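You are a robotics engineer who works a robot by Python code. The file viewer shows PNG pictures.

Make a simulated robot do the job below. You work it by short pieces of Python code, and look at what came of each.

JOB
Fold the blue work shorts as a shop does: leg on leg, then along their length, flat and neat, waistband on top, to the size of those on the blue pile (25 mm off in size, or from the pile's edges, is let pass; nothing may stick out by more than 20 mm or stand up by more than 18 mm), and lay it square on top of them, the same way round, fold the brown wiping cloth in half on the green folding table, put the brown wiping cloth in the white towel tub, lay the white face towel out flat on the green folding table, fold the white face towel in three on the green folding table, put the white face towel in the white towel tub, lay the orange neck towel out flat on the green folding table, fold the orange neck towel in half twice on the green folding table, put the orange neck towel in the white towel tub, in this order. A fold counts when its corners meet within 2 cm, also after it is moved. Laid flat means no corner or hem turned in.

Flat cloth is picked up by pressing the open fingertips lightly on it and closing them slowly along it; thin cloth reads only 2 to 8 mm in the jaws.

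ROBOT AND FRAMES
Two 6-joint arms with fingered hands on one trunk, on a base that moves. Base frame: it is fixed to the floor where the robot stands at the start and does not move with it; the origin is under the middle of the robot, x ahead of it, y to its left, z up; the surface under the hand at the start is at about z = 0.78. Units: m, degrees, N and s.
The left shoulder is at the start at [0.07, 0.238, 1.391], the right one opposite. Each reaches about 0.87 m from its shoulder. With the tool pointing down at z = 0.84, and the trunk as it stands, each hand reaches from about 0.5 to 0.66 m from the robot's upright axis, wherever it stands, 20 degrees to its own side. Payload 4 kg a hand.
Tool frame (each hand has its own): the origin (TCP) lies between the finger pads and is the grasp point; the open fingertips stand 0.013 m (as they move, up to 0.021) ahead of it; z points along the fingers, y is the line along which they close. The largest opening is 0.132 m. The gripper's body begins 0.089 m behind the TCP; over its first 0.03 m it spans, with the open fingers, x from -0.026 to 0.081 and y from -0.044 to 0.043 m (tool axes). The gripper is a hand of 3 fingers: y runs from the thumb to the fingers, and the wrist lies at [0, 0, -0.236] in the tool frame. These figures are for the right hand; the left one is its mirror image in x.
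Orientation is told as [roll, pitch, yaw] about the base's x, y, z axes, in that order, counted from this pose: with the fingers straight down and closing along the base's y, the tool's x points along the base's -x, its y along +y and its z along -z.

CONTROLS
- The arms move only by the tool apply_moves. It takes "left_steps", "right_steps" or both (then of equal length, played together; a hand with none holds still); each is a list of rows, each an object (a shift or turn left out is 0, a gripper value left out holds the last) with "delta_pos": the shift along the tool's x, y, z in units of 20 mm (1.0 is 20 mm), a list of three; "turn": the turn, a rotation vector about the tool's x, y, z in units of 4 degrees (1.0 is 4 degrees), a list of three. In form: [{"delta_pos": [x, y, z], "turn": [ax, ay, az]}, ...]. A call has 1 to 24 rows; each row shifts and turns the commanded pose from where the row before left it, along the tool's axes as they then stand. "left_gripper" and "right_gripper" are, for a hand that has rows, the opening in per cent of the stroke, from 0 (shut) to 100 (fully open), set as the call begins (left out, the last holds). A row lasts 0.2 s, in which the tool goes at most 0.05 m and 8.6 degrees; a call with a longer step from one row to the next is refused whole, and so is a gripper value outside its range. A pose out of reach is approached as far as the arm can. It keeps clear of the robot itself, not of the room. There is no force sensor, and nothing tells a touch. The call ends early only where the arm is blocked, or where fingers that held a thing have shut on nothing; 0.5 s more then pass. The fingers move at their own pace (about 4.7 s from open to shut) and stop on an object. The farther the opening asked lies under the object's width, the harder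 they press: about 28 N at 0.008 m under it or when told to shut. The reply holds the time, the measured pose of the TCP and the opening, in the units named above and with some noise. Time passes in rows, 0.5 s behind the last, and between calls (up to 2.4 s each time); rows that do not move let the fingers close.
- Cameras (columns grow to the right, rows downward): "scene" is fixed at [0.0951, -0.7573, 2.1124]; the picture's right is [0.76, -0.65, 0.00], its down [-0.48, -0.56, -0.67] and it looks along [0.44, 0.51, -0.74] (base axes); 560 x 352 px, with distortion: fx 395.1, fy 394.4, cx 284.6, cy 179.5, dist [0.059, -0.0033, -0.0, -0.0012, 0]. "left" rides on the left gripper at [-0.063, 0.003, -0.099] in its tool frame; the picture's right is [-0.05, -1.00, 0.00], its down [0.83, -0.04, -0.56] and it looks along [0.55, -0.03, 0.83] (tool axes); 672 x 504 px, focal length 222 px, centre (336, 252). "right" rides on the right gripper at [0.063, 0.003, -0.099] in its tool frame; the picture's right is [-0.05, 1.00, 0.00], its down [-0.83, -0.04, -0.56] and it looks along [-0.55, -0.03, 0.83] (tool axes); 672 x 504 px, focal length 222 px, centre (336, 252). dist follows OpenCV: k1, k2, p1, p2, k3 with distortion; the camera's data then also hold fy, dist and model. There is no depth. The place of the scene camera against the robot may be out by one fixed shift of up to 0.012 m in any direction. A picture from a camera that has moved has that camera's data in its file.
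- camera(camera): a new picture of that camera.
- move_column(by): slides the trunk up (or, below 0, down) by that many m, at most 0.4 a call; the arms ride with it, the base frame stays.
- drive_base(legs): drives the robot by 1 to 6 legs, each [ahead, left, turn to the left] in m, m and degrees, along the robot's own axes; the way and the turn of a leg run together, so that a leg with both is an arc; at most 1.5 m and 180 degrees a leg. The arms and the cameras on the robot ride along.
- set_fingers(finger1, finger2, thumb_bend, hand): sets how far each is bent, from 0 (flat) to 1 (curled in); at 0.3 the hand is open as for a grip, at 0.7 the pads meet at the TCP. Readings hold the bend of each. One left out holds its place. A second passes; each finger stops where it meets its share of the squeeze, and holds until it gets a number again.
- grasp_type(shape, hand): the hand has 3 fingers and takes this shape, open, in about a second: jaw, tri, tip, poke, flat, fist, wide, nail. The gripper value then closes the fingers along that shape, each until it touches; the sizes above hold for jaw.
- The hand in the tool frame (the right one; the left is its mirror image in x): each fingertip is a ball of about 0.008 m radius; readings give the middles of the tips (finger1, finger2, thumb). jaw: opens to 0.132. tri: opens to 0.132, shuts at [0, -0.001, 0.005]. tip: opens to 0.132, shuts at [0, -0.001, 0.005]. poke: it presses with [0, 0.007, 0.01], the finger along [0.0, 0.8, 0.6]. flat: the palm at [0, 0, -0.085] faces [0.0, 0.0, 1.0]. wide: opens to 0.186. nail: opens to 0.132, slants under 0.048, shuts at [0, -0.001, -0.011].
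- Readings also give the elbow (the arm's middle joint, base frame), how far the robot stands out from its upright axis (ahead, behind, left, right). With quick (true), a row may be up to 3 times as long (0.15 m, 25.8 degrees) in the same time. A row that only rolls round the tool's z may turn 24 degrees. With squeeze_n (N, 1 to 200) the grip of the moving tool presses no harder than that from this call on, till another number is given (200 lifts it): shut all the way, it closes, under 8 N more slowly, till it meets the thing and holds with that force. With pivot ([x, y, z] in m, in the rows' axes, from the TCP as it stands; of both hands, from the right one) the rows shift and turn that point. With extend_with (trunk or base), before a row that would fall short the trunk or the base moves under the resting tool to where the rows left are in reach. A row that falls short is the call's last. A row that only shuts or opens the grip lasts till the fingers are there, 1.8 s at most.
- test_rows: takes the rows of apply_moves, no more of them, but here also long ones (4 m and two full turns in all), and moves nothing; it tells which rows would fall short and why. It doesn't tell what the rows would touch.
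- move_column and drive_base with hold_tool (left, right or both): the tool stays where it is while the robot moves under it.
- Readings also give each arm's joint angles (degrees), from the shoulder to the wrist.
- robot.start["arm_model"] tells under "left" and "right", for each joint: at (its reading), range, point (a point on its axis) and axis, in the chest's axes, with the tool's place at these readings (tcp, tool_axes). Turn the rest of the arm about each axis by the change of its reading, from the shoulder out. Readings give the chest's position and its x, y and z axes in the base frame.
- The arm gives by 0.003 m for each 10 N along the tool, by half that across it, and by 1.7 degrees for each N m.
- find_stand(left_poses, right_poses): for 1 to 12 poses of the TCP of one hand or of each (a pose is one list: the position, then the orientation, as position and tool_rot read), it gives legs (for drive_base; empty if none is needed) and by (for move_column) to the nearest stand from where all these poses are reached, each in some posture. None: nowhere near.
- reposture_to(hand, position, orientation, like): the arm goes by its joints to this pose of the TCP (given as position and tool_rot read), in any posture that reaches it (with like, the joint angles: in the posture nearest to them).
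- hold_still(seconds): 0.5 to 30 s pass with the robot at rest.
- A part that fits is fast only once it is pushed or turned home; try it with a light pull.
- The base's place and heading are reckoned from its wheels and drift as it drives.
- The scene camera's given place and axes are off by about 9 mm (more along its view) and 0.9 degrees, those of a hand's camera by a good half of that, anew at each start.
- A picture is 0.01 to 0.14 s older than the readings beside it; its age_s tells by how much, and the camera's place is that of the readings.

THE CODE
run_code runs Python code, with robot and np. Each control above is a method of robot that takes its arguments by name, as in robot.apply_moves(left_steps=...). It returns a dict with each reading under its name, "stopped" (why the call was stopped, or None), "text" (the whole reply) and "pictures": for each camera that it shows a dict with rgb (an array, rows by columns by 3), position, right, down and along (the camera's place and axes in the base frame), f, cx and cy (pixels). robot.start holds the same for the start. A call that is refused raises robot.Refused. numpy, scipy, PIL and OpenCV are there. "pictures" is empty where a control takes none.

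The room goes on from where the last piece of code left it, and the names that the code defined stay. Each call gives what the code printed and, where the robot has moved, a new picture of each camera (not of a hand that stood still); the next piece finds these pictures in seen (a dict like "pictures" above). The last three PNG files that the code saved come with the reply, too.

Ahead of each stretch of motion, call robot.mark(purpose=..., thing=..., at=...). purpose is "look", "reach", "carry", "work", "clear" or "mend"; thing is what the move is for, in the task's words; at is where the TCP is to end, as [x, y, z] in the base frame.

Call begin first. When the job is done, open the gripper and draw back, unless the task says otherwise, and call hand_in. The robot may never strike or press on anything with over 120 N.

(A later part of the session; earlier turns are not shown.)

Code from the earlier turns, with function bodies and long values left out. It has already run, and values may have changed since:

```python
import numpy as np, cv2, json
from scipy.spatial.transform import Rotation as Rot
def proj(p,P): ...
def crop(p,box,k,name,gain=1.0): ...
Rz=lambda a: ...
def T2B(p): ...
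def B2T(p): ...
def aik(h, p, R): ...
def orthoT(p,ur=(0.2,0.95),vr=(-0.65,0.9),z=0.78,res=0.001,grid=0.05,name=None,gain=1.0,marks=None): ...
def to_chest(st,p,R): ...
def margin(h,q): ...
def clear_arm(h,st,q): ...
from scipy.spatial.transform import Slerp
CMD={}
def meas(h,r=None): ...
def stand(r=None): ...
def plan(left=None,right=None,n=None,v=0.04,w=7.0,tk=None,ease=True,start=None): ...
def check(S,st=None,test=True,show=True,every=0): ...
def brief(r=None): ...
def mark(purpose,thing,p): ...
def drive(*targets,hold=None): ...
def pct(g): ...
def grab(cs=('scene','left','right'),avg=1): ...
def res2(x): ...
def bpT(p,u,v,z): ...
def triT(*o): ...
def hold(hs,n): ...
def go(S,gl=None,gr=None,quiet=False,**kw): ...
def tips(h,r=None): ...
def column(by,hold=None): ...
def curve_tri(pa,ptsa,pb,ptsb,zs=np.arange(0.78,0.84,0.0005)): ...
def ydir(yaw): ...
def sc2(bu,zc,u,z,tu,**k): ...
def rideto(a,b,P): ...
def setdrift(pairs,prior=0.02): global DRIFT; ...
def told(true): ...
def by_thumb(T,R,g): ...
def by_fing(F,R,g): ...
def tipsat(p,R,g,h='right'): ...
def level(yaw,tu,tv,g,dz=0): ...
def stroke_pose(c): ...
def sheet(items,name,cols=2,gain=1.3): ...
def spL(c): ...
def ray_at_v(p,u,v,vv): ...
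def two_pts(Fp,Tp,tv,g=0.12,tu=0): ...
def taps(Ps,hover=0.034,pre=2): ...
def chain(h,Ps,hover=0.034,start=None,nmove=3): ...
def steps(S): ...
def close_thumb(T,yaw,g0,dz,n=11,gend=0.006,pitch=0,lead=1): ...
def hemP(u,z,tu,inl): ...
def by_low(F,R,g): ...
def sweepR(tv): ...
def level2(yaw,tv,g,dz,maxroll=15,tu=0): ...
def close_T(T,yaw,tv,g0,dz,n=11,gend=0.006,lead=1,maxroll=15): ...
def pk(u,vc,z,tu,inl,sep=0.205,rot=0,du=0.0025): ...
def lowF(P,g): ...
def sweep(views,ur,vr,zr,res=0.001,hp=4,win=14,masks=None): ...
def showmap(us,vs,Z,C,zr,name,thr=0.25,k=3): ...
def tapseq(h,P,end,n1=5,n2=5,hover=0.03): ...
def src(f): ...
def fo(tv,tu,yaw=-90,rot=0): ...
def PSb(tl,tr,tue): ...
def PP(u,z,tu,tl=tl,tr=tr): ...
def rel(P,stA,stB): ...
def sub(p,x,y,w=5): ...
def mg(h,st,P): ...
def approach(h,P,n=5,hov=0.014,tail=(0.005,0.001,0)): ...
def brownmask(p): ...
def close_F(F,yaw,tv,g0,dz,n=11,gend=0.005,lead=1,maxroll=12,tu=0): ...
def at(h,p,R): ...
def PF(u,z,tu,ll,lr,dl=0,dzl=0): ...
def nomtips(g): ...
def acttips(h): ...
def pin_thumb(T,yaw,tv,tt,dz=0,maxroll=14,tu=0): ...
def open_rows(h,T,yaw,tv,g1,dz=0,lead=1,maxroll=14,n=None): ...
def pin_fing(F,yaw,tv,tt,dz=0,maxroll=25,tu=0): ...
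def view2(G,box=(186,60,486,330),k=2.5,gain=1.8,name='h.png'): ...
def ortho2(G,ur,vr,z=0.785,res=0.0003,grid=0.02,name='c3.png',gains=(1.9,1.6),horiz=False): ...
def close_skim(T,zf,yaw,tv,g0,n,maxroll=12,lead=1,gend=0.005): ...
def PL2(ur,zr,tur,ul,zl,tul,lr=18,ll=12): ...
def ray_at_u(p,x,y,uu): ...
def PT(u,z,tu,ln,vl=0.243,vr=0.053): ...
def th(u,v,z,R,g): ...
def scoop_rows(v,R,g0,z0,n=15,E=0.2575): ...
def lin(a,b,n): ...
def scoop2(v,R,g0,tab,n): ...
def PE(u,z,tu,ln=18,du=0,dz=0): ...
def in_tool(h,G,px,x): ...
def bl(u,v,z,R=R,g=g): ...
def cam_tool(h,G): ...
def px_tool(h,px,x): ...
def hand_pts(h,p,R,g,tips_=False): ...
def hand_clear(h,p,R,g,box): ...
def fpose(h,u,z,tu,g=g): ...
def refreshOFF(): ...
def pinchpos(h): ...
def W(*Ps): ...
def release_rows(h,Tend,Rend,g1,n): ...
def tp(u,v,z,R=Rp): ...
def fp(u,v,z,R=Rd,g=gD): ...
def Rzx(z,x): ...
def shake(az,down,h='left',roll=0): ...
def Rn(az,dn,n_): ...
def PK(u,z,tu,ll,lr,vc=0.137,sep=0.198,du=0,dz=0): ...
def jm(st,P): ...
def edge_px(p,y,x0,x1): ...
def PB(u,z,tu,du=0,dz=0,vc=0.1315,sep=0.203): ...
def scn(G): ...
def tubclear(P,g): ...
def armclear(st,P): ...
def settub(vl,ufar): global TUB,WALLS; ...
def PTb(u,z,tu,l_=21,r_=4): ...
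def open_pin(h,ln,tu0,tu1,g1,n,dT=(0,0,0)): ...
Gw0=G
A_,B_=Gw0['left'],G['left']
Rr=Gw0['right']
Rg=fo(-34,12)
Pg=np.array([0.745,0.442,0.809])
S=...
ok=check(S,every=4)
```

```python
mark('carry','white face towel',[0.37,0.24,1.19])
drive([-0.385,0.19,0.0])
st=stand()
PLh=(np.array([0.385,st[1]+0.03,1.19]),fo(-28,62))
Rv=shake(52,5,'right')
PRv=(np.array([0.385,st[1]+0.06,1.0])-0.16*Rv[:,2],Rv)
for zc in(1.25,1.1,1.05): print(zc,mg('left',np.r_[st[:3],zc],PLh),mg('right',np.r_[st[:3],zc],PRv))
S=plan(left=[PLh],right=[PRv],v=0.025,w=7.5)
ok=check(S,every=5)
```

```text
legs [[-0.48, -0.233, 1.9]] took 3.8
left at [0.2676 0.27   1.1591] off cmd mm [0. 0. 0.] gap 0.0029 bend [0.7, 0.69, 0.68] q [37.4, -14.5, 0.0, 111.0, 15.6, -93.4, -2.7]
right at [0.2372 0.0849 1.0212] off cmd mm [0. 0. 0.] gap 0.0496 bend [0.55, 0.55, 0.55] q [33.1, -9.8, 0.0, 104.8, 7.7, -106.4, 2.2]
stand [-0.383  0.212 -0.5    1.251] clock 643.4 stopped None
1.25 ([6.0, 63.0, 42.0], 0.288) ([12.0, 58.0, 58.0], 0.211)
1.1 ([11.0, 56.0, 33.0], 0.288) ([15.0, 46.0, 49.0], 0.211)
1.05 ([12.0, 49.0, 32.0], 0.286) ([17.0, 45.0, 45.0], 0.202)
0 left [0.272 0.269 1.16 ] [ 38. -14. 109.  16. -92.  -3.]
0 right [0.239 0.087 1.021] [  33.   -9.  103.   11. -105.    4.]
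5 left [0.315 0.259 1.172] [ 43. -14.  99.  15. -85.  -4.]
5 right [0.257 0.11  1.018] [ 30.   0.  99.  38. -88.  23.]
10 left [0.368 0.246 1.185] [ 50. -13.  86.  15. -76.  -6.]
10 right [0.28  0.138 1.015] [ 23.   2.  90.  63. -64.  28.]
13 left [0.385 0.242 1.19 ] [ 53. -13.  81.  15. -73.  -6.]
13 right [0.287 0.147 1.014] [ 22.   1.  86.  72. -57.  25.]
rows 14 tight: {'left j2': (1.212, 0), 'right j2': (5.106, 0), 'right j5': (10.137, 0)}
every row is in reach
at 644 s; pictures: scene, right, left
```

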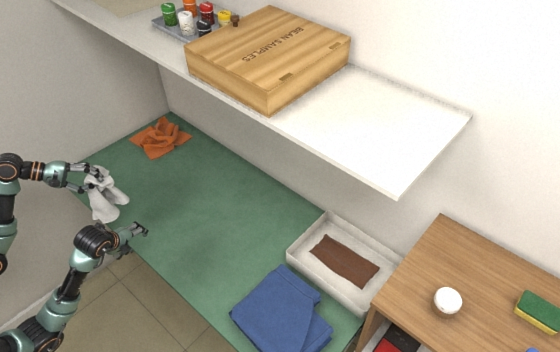

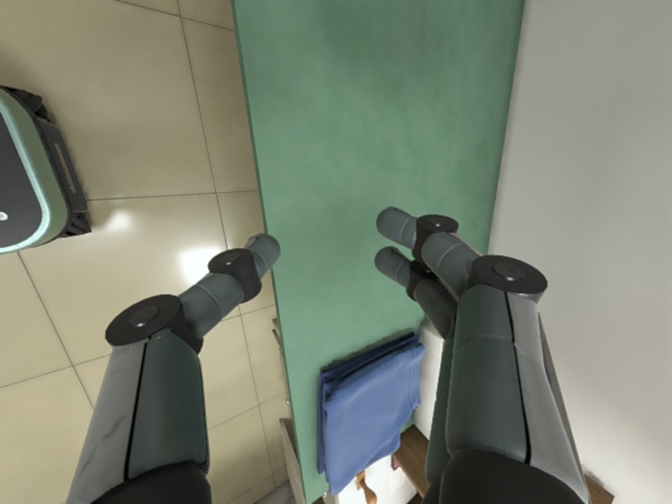

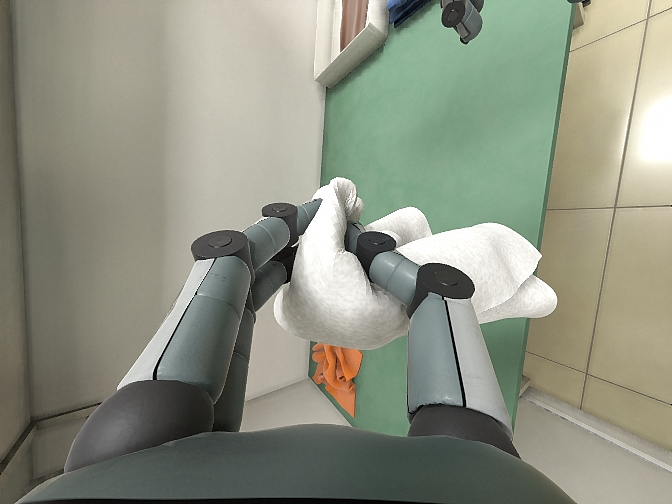

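```python
Rv=shake(52,-10,'right')
PRv=(np.array([0.375,st[1]+0.06,1.05])-0.14*Rv[:,2],Rv)
S=plan(left=[PLh],right=[PRv],v=0.025,w=7.5)
ok=check(S); print([mg('right',np.r_[st[:3],zc],PRv) for zc in(1.25,1.05)])
if ok:
    mark('reach','white face towel',[0.37,0.27,1.03])
    go(S)
    G=grab(avg=2)
    crop(G['scene'],(90,130,180,230),9,'s.png',1.1)
    sheet([G['left']['rgb'],G['right']['rgb']],'h.png',gain=1.1)
```

```text
rows 16 tight: {'left j2': (1.194, 0), 'right j2': (5.127, 0), 'right j5': (10.216, 0)}
every row is in reach
[([9.0, 63.0, 64.0], 0.167), ([12.0, 47.0, 59.0], 0.167)]
left at [0.3855 0.2422 1.1895] off cmd mm [ 0.5 -0.3 -0.5] gap 0.0029 bend [0.7, 0.68, 0.68] q [52.6, -13.5, 0.0, 82.3, 14.8, -73.8, -6.0]
right at [0.2905 0.163  1.0253] off cmd mm [ 0.3 -0.8 -0.4] gap 0.0496 bend [0.55, 0.55, 0.55] q [21.0, -1.4, 0.0, 78.9, 93.5, -51.2, 4.6]
stand [-0.382  0.212 -0.5    1.251] clock 649.5 stopped None
at 650 s; pictures: scene, right, left, s.png, h.png
```

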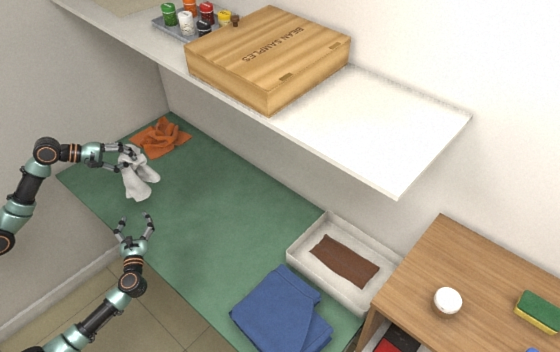

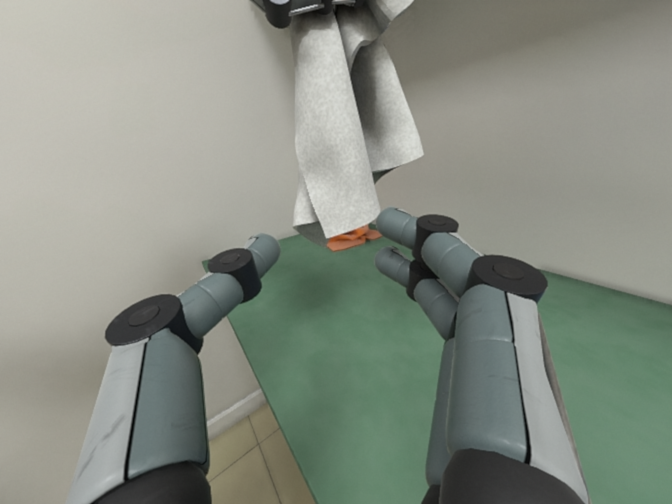

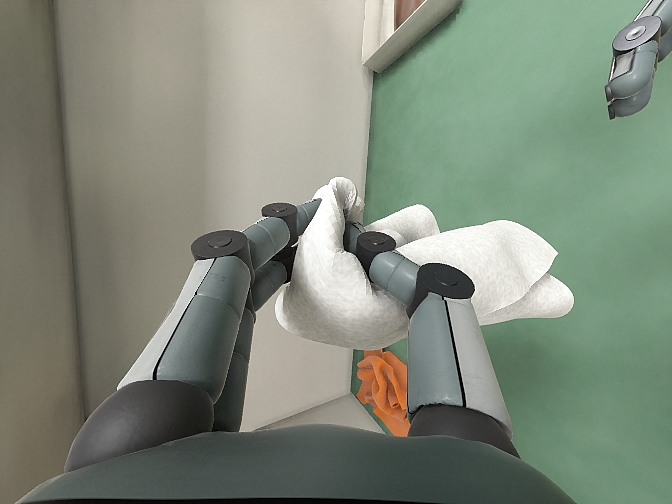

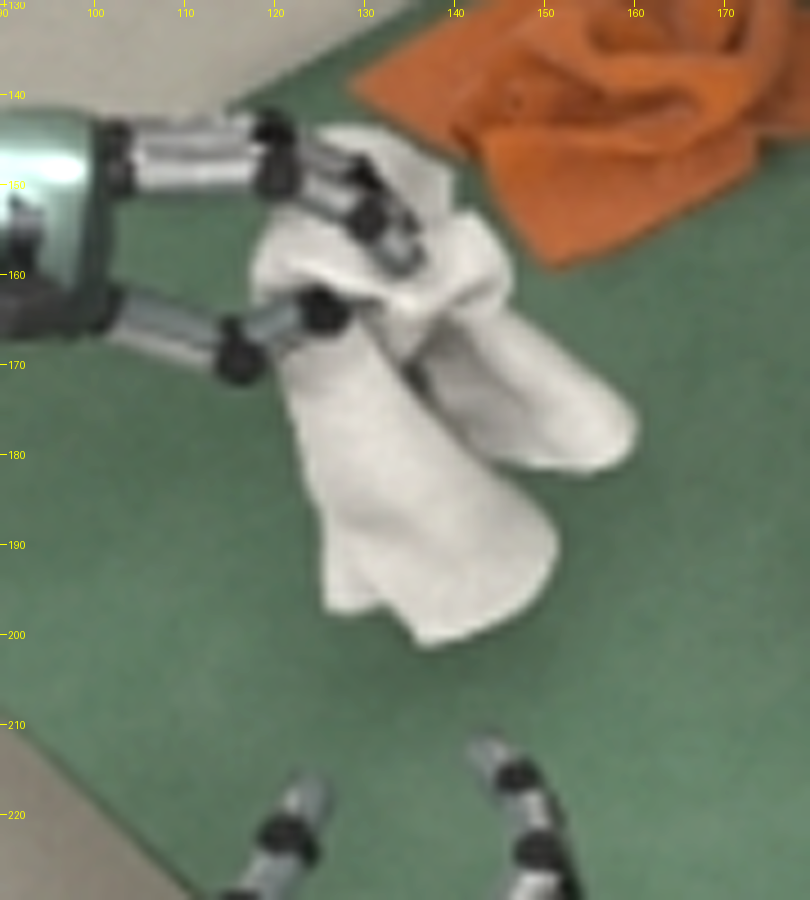

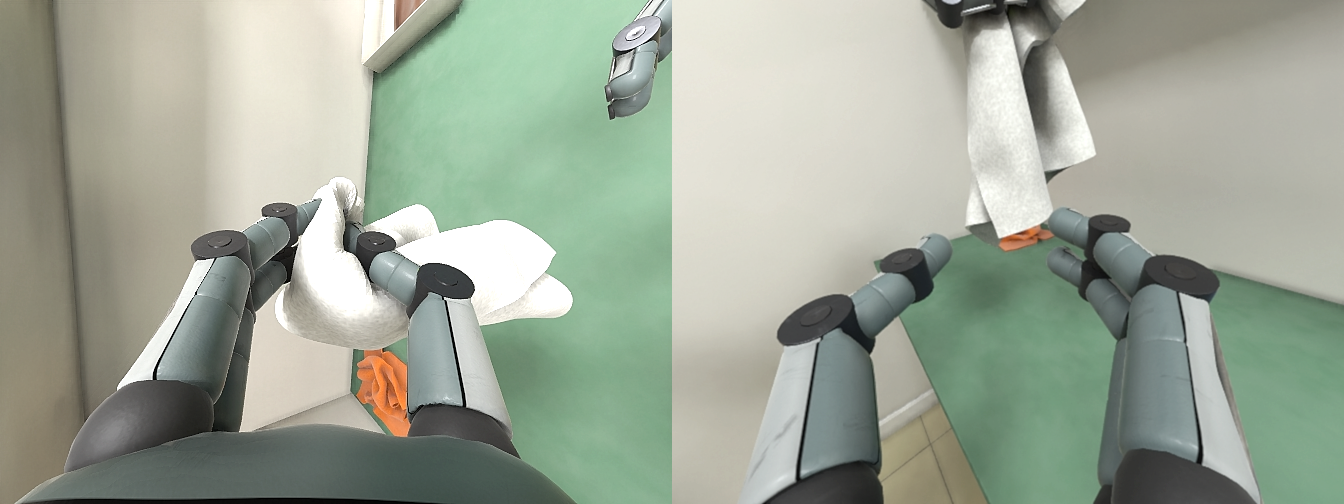

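```python
G=grab(avg=2)
crop(G['right'],(275,60,435,260),5.5,'b.png',1.15); crop(G['left'],(430,195,600,335),6,'a.png',0.95); crop(G['scene'],(112,155,165,208),17,'s.png',1.05)
```

```text
at 650 s; pictures: b.png, a.png, s.png
```

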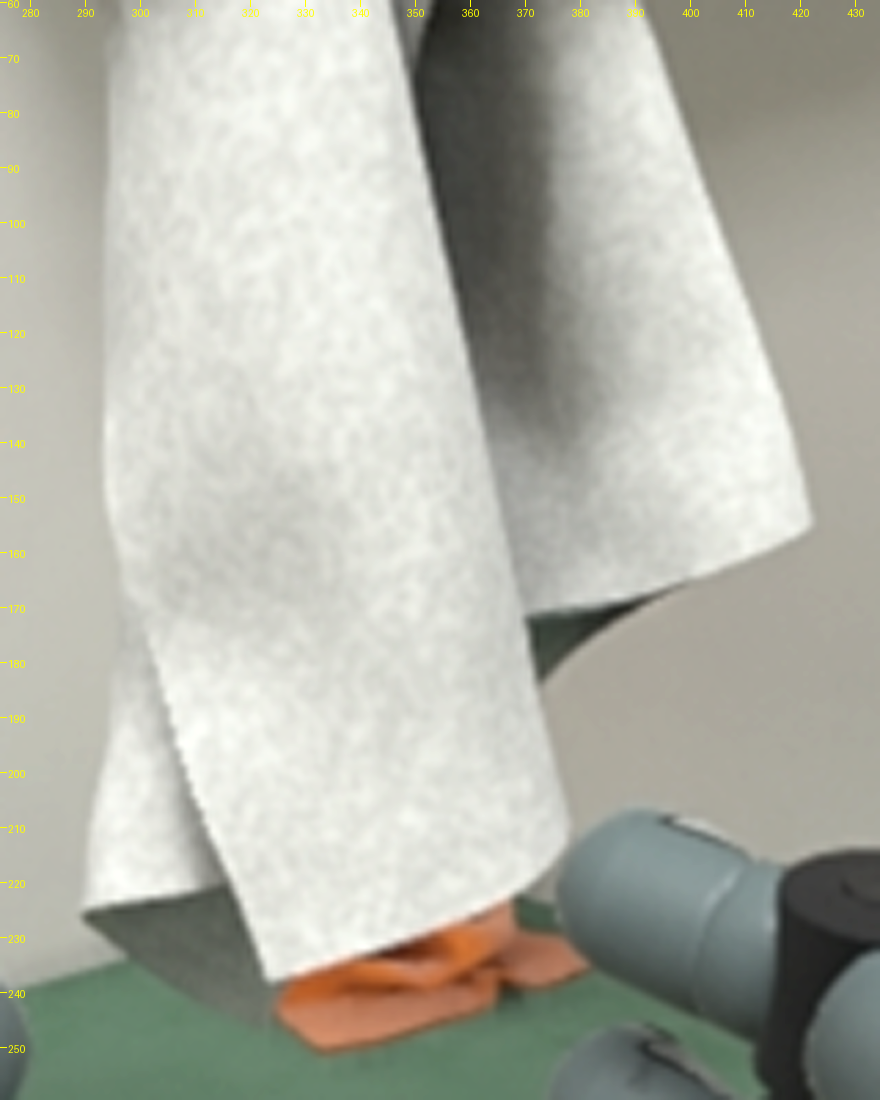

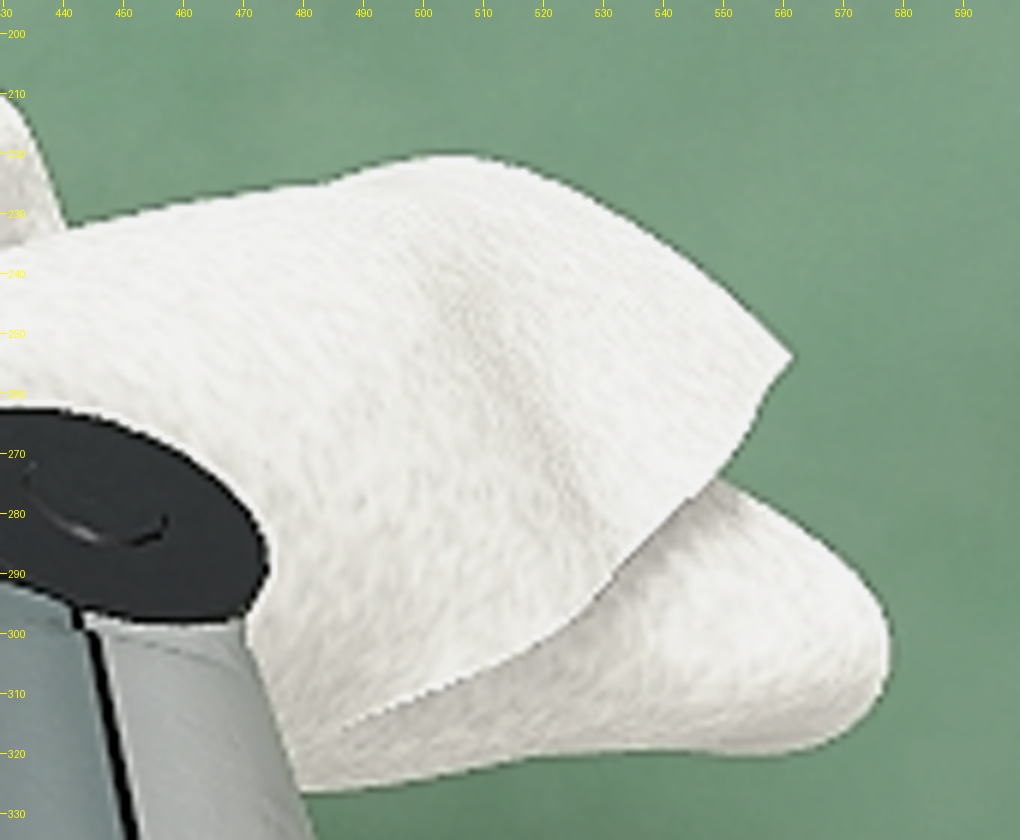

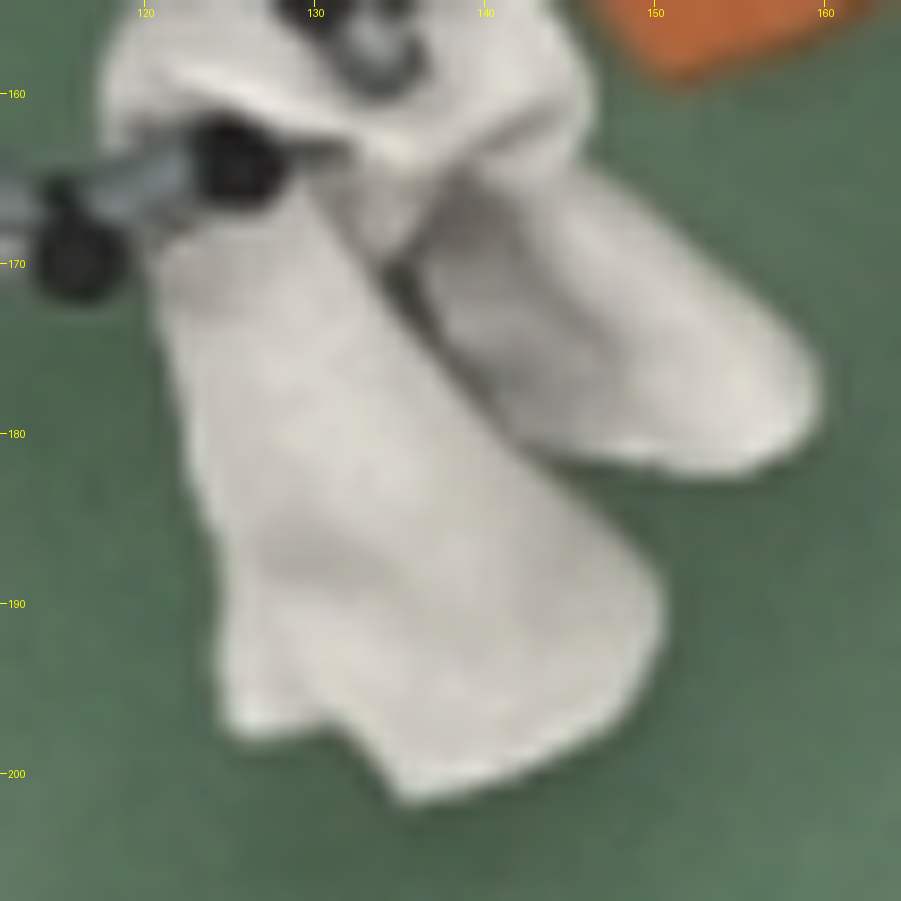

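```python
cR=triT((G['right'],323.7,238.5),(G['left'],561.7,253.7)); print('corner',cR)
zs=np.arange(0.98,1.18,0.0005)
Eup=curve_tri(G['right'],[(319,228),(314,216),(309,202),(304,184),(298,165)],G['left'],[(561.7,253.7),(557,260),(553,268),(548,274),(540,281),(532,289),(525,298),(510,307),(487,316)],zs); print('up edge',Eup)
Elo=curve_tri(G['right'],[(335,235),(347,231),(360,226),(372,220),(378,212)],G['left'],[(561.7,253.7),(550,243),(538,233),(525,225),(515,221.5),(505,220.5),(495,222)],zs); print('low edge',Elo)
sc=scn(G); print(triT((G['right'],323.7,238.5),(sc,135.2,201.7)))
print('second fold',triT((G['right'],289.5,225),(G['left'],575,305)))
```

```text
corner (array([0.3437, 0.2493, 0.9946]), array([0.0025, 0.0025]))
up edge [[0.3646 0.2943 0.9895 4.2767]
 [0.3579 0.2917 1.006  6.5786]
 [0.3511 0.2876 1.0235 8.1353]
 [0.3458 0.2844 1.043  7.6322]
 [0.3391 0.2797 1.0615 8.3743]]
low edge [[0.3505 0.2436 0.997  0.6568]
 [0.3586 0.2349 1.001  0.7563]
 [0.3679 0.2266 1.0055 0.1697]
 [0.3796 0.2224 1.0095 0.1281]
 [0.3879 0.2226 1.0155 1.0066]]
(array([0.3334, 0.2338, 1.0001]), array([0.0023, 0.0023]))
second fold (array([0.3283, 0.2868, 1.0044]), array([0.0036, 0.0036]))
at 650 s; pictures: none, as the robot has not moved
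```

```python
G=grab(avg=1)
crop(G['right'],(280,140,400,260),7,'b.png',1.15); crop(G['left'],(470,205,590,325),7,'a.png',0.95); crop(G['scene'],(118,175,158,208),20,'s.png',1.05)
```

```text
at 650 s; pictures: b.png, a.png, s.png
```

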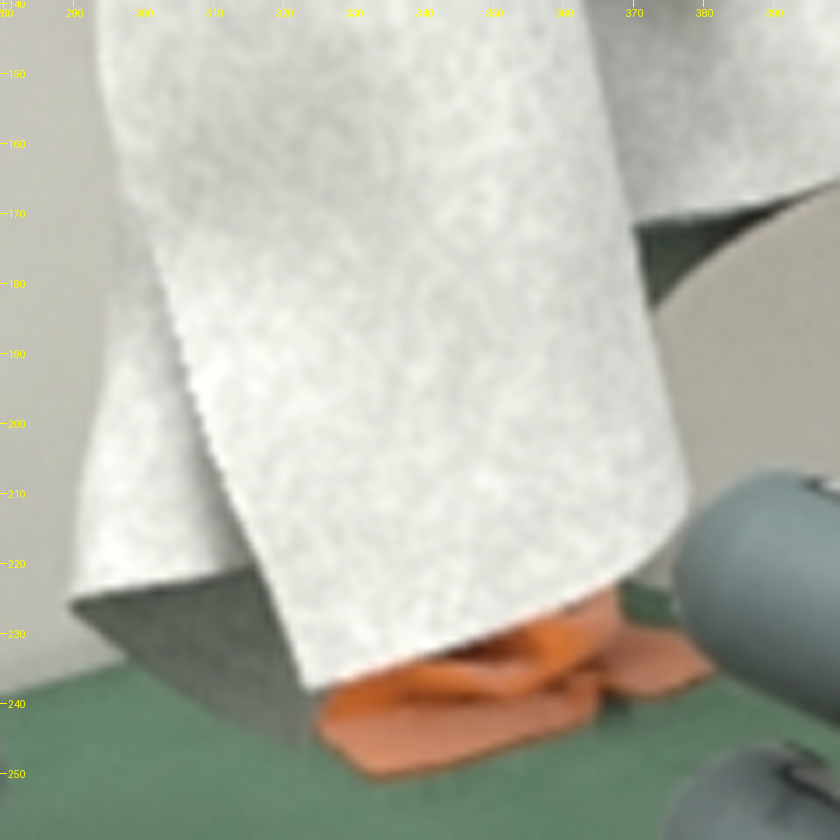

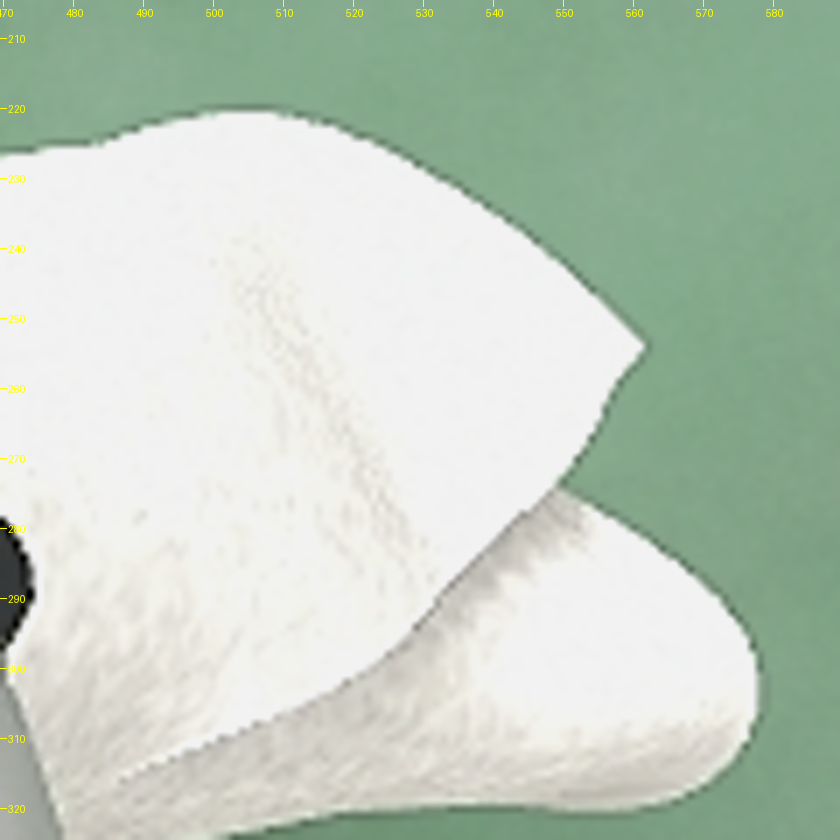

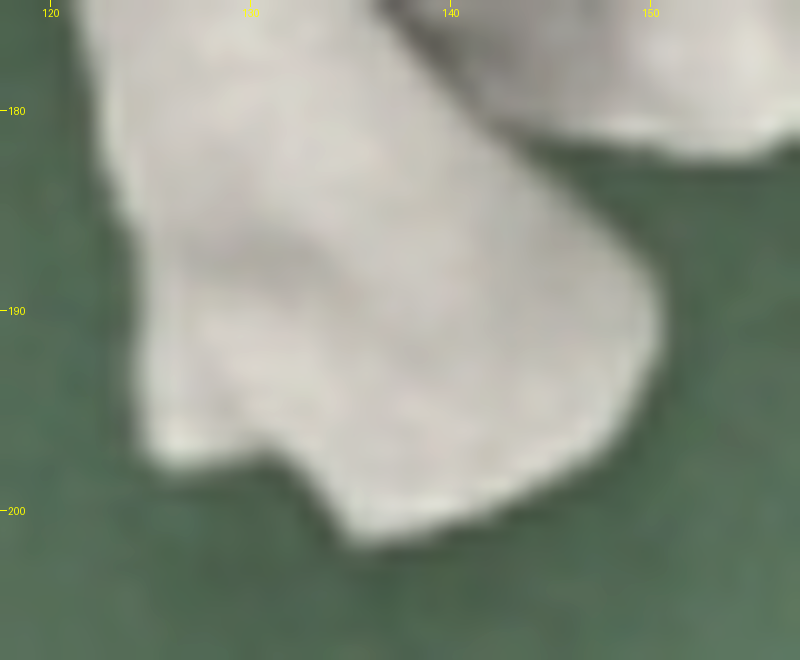

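```python
C0=cR[0]; ea=np.array([0.3679,0.2266,1.0055])-C0; ea/=np.linalg.norm(ea)
cam=G['right']; o=B2T(cam['position']); r1=bpT(cam,323.7,238.5,0.9)-o; r2=bpT(cam,309,202,0.9)-o
pn=np.cross(r1,r2); eb=np.cross(pn,ea); eb/=np.linalg.norm(eb); eb*=np.sign(eb[2])
n_=np.cross(ea,eb); n_/=np.linalg.norm(n_); n_*=-np.sign(n_[0])
print(ea.round(2),eb.round(2),n_.round(2),[proj(G['left'],T2B(C0+d*eb)).round(0) for d in(0,0.02,0.04)])
def search(h,g0,n_,ea,st,azs,dns,top=14,mm=3):
    out=[]
    for az in azs:
        for dn in dns:
            R=Rn(az,dn,n_); z=R[:,2]
            S_=[q for q in aik(h,*to_chest(st,g0,R)) if q[1]<90 and q[4]<0]
            if not S_: continue
            q=S_[0]; m=margin(h,q); zi=z-n_*(n_@z); zi/=np.linalg.norm(zi)
            mis=np.degrees(np.arcsin(abs(n_@z))); lam=np.degrees(np.arccos(zi@ea))
            if m.min()>mm: out.append((round(max(0,mis-30)*1.5+abs(lam-40)),round(mis),az,dn,round(lam),q.round(0).tolist(),round(m.min()),round(min(clear_arm(h,st,q).values()),3)))
    for o in sorted(out)[:top]: print(o)
g0=C0+0.018*ea+0.018*eb; print(g0)
for zc in(1.25,1.05):
    print(zc); search('right',g0,n_,ea,np.r_[stand()[:3],zc],range(0,70,5),range(-60,31,10),8)
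```

```text
[ 0.69 -0.65  0.31] [-0.15  0.3   0.94] [-0.71 -0.7   0.11] [array([565., 255.]), array([561., 264.]), array([555., 274.])]
[0.35355193 0.24296126 1.0172    ]
1.25
(60, 53, 40, -30, 65, [45.0, -13.0, 21.0, 142.0, -59.0, -143.0], 4, 0.069)
(92, 63, 50, -20, 83, [40.0, -10.0, 38.0, 119.0, -52.0, -135.0], 5, 0.1)
(100, 62, 55, -20, 92, [46.0, -9.0, 27.0, 120.0, -59.0, -146.0], 9, 0.098)
(114, 73, 50, -10, 90, [35.0, -10.0, 54.0, 96.0, -45.0, -119.0], 4, 0.14)
(125, 71, 55, -10, 104, [39.0, -9.0, 47.0, 99.0, -51.0, -135.0], 7, 0.138)
(131, 68, 60, -10, 115, [44.0, -7.0, 38.0, 102.0, -57.0, -149.0], 10, 0.136)
(134, 64, 65, -10, 123, [53.0, -6.0, 22.0, 105.0, -64.0, -163.0], 8, 0.136)
(141, 65, 55, 30, 129, [46.0, -13.0, 63.0, 35.0, -69.0, 154.0], 5, 0.277)
1.05
(41, 33, 50, -50, 76, [53.0, -15.0, 31.0, 145.0, -63.0, -144.0], 4, -0.003)
(44, 33, 55, -50, 80, [59.0, -14.0, 20.0, 145.0, -70.0, -147.0], 6, -0.003)
(61, 43, 55, -40, 82, [48.0, -13.0, 47.0, 128.0, -54.0, -131.0], 5, 0.026)
(65, 41, 60, -40, 87, [52.0, -12.0, 40.0, 129.0, -60.0, -135.0], 7, 0.026)
(67, 40, 65, -40, 92, [57.0, -11.0, 30.0, 130.0, -66.0, -141.0], 9, 0.026)
(80, 52, 55, -30, 86, [44.0, -12.0, 60.0, 108.0, -48.0, -114.0], 5, 0.06)
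(84, 51, 60, -30, 93, [48.0, -11.0, 54.0, 111.0, -53.0, -122.0], 7, 0.059)
(87, 49, 65, -30, 99, [52.0, -9.0, 47.0, 114.0, -59.0, -129.0], 9, 0.059)
at 650 s; pictures: none, as the robot has not moved
```

```python
pl=meas('left')[0]
for dpos,ln in(([0,-0.03,0.06],-28),([-0.02,-0.02,0.08],-22),([-0.03,0.0,0.08],-15)):
    Rl=fo(ln,62); M=Rz(np.degrees(np.arctan2(Rl[1,2],Rl[0,2])-np.arctan2(PLh[1][1,2],PLh[1][0,2])))
    p1=pl+dpos; s_=np.r_[stand()[:3],1.10]
    print(dpos,ln,mg('left',s_,(p1,Rl)))
    search('right',p1+M@(g0-pl),M@n_,M@ea,s_,range(10,70,5),range(-60,-10,5),4,5)
```

```text
[0, -0.03, 0.06] -28 ([9.0, 45.0, 34.0], 0.243)
(35, 28, 50, -55, 75, [58.0, -13.0, 23.0, 151.0, -71.0, -146.0], 7, 0.044)
(41, 33, 50, -50, 76, [50.0, -13.0, 39.0, 143.0, -60.0, -138.0], 6, 0.057)
(44, 33, 55, -50, 80, [54.0, -12.0, 33.0, 143.0, -66.0, -140.0], 8, 0.057)
(46, 32, 60, -50, 83, [60.0, -10.0, 21.0, 143.0, -73.0, -145.0], 7, 0.057)
[-0.02, -0.02, 0.08] -22 ([7.0, 50.0, 28.0], 0.245)
(34, 24, 55, -60, 74, [58.0, -14.0, 23.0, 152.0, -75.0, -141.0], 6, 0.053)
(37, 28, 60, -55, 77, [54.0, -13.0, 33.0, 145.0, -70.0, -136.0], 6, 0.064)
(41, 28, 65, -55, 81, [60.0, -12.0, 22.0, 145.0, -76.0, -139.0], 8, 0.064)
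(43, 33, 60, -50, 78, [50.0, -12.0, 44.0, 138.0, -63.0, -129.0], 6, 0.077)
[-0.03, 0.0, 0.08] -15 ([5.0, 54.0, 24.0], 0.254)
(32, 24, 60, -60, 72, [60.0, -15.0, 20.0, 151.0, -78.0, -135.0], 5, 0.053)
(36, 28, 65, -55, 76, [56.0, -14.0, 30.0, 144.0, -73.0, -130.0], 6, 0.064)
(41, 33, 65, -50, 76, [51.0, -13.0, 41.0, 136.0, -66.0, -123.0], 6, 0.077)
(50, 38, 65, -45, 77, [49.0, -12.0, 49.0, 129.0, -62.0, -116.0], 6, 0.09)
at 650 s; pictures: none, as the robot has not moved
```

```python
mark('reach','white face towel',g0+[0,-0.03,0.06])
column(-0.15,hold='both')
dpos=np.array([0,-0.03,0.06])
Rg=Rn(48,-46,n_); gg=g0+dpos
Pg=(gg-Rg@[0,0,0.005],Rg); Ppre=(Pg[0]-0.045*Rg[:,2],Rg)
p,R=CMD['right']; Rm=Slerp([0,1],Rot.from_matrix([R,Rg]))
S=plan(left=[(CMD['left'][0]+dpos,CMD['left'][1])],right=[((p+Ppre[0])/2+[-0.008,-0.008,-0.01],Rm(0.6).as_matrix()),Ppre],v=0.02,w=8)
ok=check(S,every=4); print(mg('right',stand(),Pg))
```

```text
left at [0.3849 0.2423 1.1906] off cmd mm [0. 0. 0.] gap 0.0029 bend [0.7, 0.68, 0.68] q [74.1, -11.9, 0.0, 72.0, 16.0, -83.0, 1.0]
right at [0.2896 0.1639 1.0263] off cmd mm [0. 0. 0.] gap 0.0496 bend [0.55, 0.55, 0.55] q [28.7, -1.9, 0.0, 95.6, 73.9, -53.8, 35.4]
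stand [-0.382  0.212 -0.5    1.102] clock 652.7 stopped None
0 left [0.385 0.242 1.192] [ 74. -12.  71.  16. -82.   1.]
0 right [0.29  0.164 1.026] [ 28.  -2.  95.  74. -53.  32.]
4 left [0.385 0.237 1.202] [ 76. -12.  69.  16. -82.   1.]
4 right [0.292 0.164 1.025] [ 25.  -6.  95.  76. -46.  10.]
8 left [0.385 0.229 1.216] [ 79. -13.  66.  16. -82.   2.]
8 right [0.298 0.166 1.024] [ 23.  -9.  90.  93. -38. -36.]
12 left [0.385 0.221 1.233] [ 82. -13.  63.  15. -82.   3.]
12 right [0.309 0.172 1.026] [ 27. -11.  77. 119. -42. -87.]
16 left [0.385 0.215 1.245] [ 84. -14.  61.  15. -81.   3.]
16 right [0.323 0.182 1.036] [  34.  -11.   63.  133.  -50. -118.]
19 left [0.385 0.212 1.251] [ 85. -14.  60.  15. -81.   4.]
19 right [0.33  0.187 1.041] [  39.  -11.   55.  137.  -55. -129.]
rows 20 tight: {'left j2': (9.189, 19), 'right j2': (0.844, 10), 'right table': (0.035, 19)}
every row is in reach
([4.0, 36.0, 62.0], 0.064)
at 653 s; pictures: scene
```

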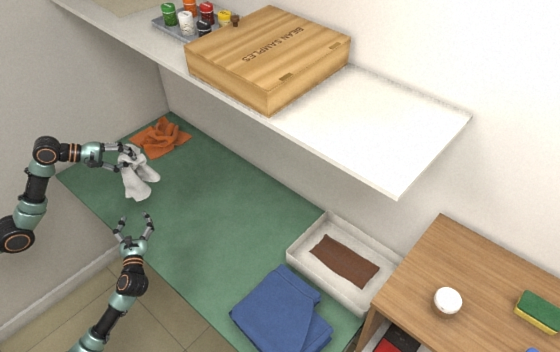

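```python
import time
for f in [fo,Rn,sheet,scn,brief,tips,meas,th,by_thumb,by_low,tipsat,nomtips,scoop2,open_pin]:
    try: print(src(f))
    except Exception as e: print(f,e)
G=grab()
sheet([G['left']['rgb'],G['right']['rgb']],'h.png',gain=1.3)
crop(G['scene'],(100,0,400,220),4,'s.png')
print(len(S['left']),S['left'][-1],S['right'][-1])
```

```text
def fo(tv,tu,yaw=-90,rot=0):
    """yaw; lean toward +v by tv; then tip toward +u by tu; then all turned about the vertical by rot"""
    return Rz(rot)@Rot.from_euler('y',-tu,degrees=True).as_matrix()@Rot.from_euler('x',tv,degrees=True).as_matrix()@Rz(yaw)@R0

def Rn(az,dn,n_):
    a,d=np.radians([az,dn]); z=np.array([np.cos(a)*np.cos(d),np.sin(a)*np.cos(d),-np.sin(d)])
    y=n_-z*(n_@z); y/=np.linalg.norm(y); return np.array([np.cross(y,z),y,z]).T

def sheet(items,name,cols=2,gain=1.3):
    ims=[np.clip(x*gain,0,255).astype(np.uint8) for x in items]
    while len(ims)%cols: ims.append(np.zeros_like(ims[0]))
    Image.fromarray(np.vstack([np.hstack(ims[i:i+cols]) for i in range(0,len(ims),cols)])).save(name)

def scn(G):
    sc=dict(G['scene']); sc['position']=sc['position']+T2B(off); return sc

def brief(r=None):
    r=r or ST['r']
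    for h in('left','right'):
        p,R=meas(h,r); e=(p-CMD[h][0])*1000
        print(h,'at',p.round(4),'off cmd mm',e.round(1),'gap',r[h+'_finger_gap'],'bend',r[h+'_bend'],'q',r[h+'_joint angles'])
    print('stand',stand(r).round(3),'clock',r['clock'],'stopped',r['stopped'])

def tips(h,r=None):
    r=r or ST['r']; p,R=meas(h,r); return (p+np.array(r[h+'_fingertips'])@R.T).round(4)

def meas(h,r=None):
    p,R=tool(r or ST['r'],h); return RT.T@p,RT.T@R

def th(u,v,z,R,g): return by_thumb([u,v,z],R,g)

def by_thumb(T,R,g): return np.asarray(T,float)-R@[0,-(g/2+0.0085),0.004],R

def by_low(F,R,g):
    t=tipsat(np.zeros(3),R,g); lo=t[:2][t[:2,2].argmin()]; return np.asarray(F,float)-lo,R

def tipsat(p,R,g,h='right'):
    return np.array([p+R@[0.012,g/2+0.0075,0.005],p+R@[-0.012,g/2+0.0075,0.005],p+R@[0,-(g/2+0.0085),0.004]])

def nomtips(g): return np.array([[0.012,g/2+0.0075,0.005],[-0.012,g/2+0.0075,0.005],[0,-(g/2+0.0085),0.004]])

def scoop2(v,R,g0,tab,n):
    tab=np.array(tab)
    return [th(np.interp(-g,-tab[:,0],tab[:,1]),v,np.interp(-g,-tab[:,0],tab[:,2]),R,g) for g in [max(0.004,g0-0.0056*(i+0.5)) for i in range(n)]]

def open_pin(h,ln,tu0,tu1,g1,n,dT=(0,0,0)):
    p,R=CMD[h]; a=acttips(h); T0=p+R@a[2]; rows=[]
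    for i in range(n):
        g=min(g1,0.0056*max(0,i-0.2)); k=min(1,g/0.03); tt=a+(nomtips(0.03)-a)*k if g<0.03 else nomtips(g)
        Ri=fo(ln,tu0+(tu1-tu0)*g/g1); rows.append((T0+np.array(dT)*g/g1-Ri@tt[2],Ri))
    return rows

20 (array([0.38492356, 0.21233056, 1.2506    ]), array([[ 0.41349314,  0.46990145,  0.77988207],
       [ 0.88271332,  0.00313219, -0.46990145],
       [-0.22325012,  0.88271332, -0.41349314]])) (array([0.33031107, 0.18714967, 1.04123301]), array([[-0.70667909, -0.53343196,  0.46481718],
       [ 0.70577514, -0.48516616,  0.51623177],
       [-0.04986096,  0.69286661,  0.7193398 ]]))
at 653 s; pictures: h.png, s.png
```

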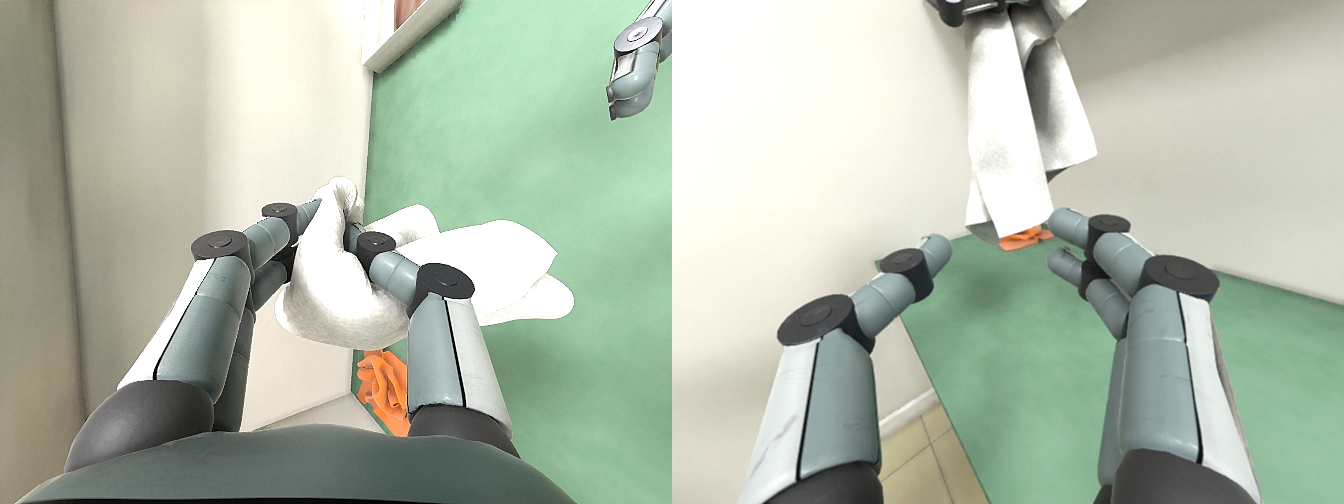

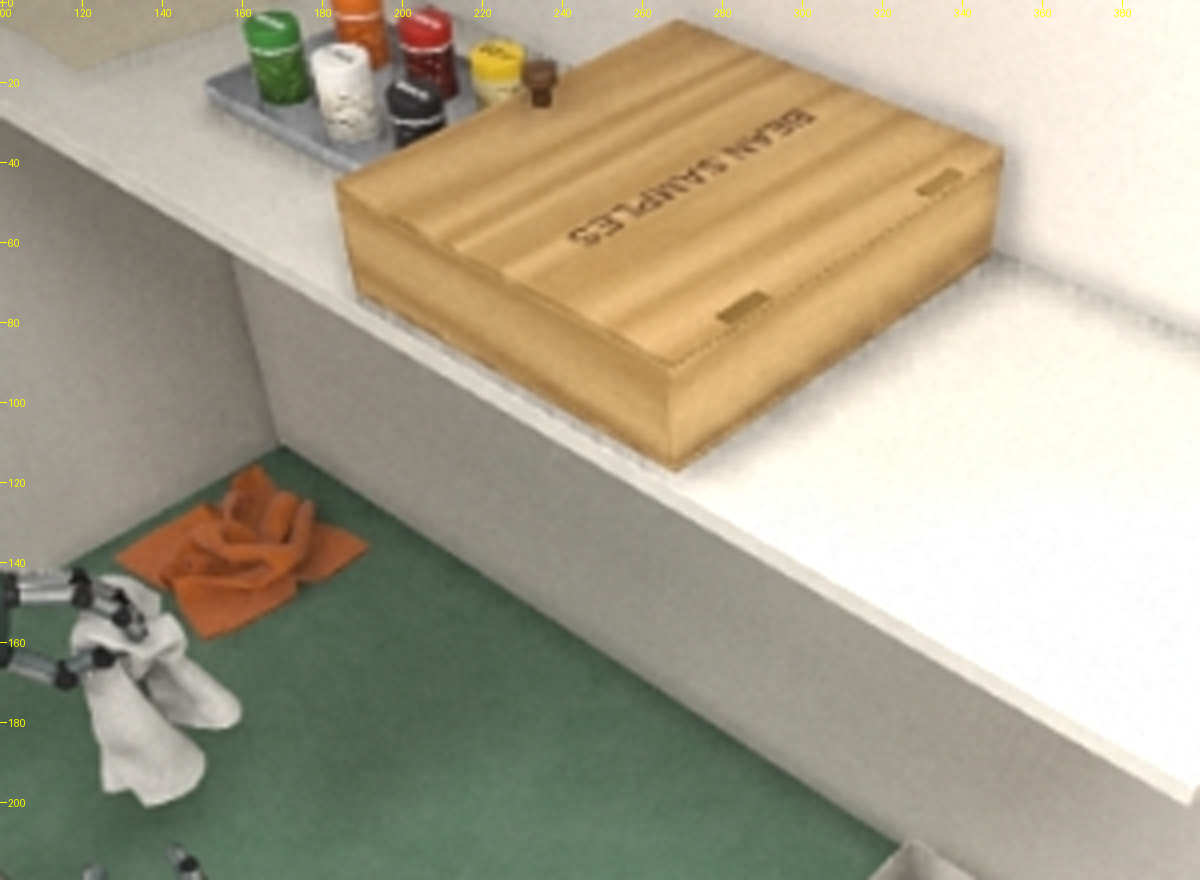

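```python
G0=G
crop(G['right'],(240,0,460,270),4,'r0.png',gain=0.95)
mark('reach','white face towel',Pg[0])
r=go(S)
G=grab(avg=2)
crop(G['right'],(200,60,480,340),3.5,'r.png',gain=0.95)
sheet([G['left']['rgb'],G['right']['rgb']],'h.png',gain=1.0)
```

```text
left at [0.3854 0.2127 1.2505] off cmd mm [ 0.4  0.4 -0.1] gap 0.0029 bend [0.7, 0.68, 0.68] q [85.0, -14.1, 0.0, 61.0, 14.6, -81.8, 3.9]
right at [0.3313 0.187  1.0406] off cmd mm [ 1.  -0.2 -0.6] gap 0.0496 bend [0.55, 0.55, 0.55] q [38.4, -10.6, 0.0, 56.3, 137.0, -55.4, -128.9]
stand [-0.382  0.213 -0.5    1.102] clock 657.2 stopped None
at 657 s; pictures: scene, right, left, r0.png, r.png, h.png
```

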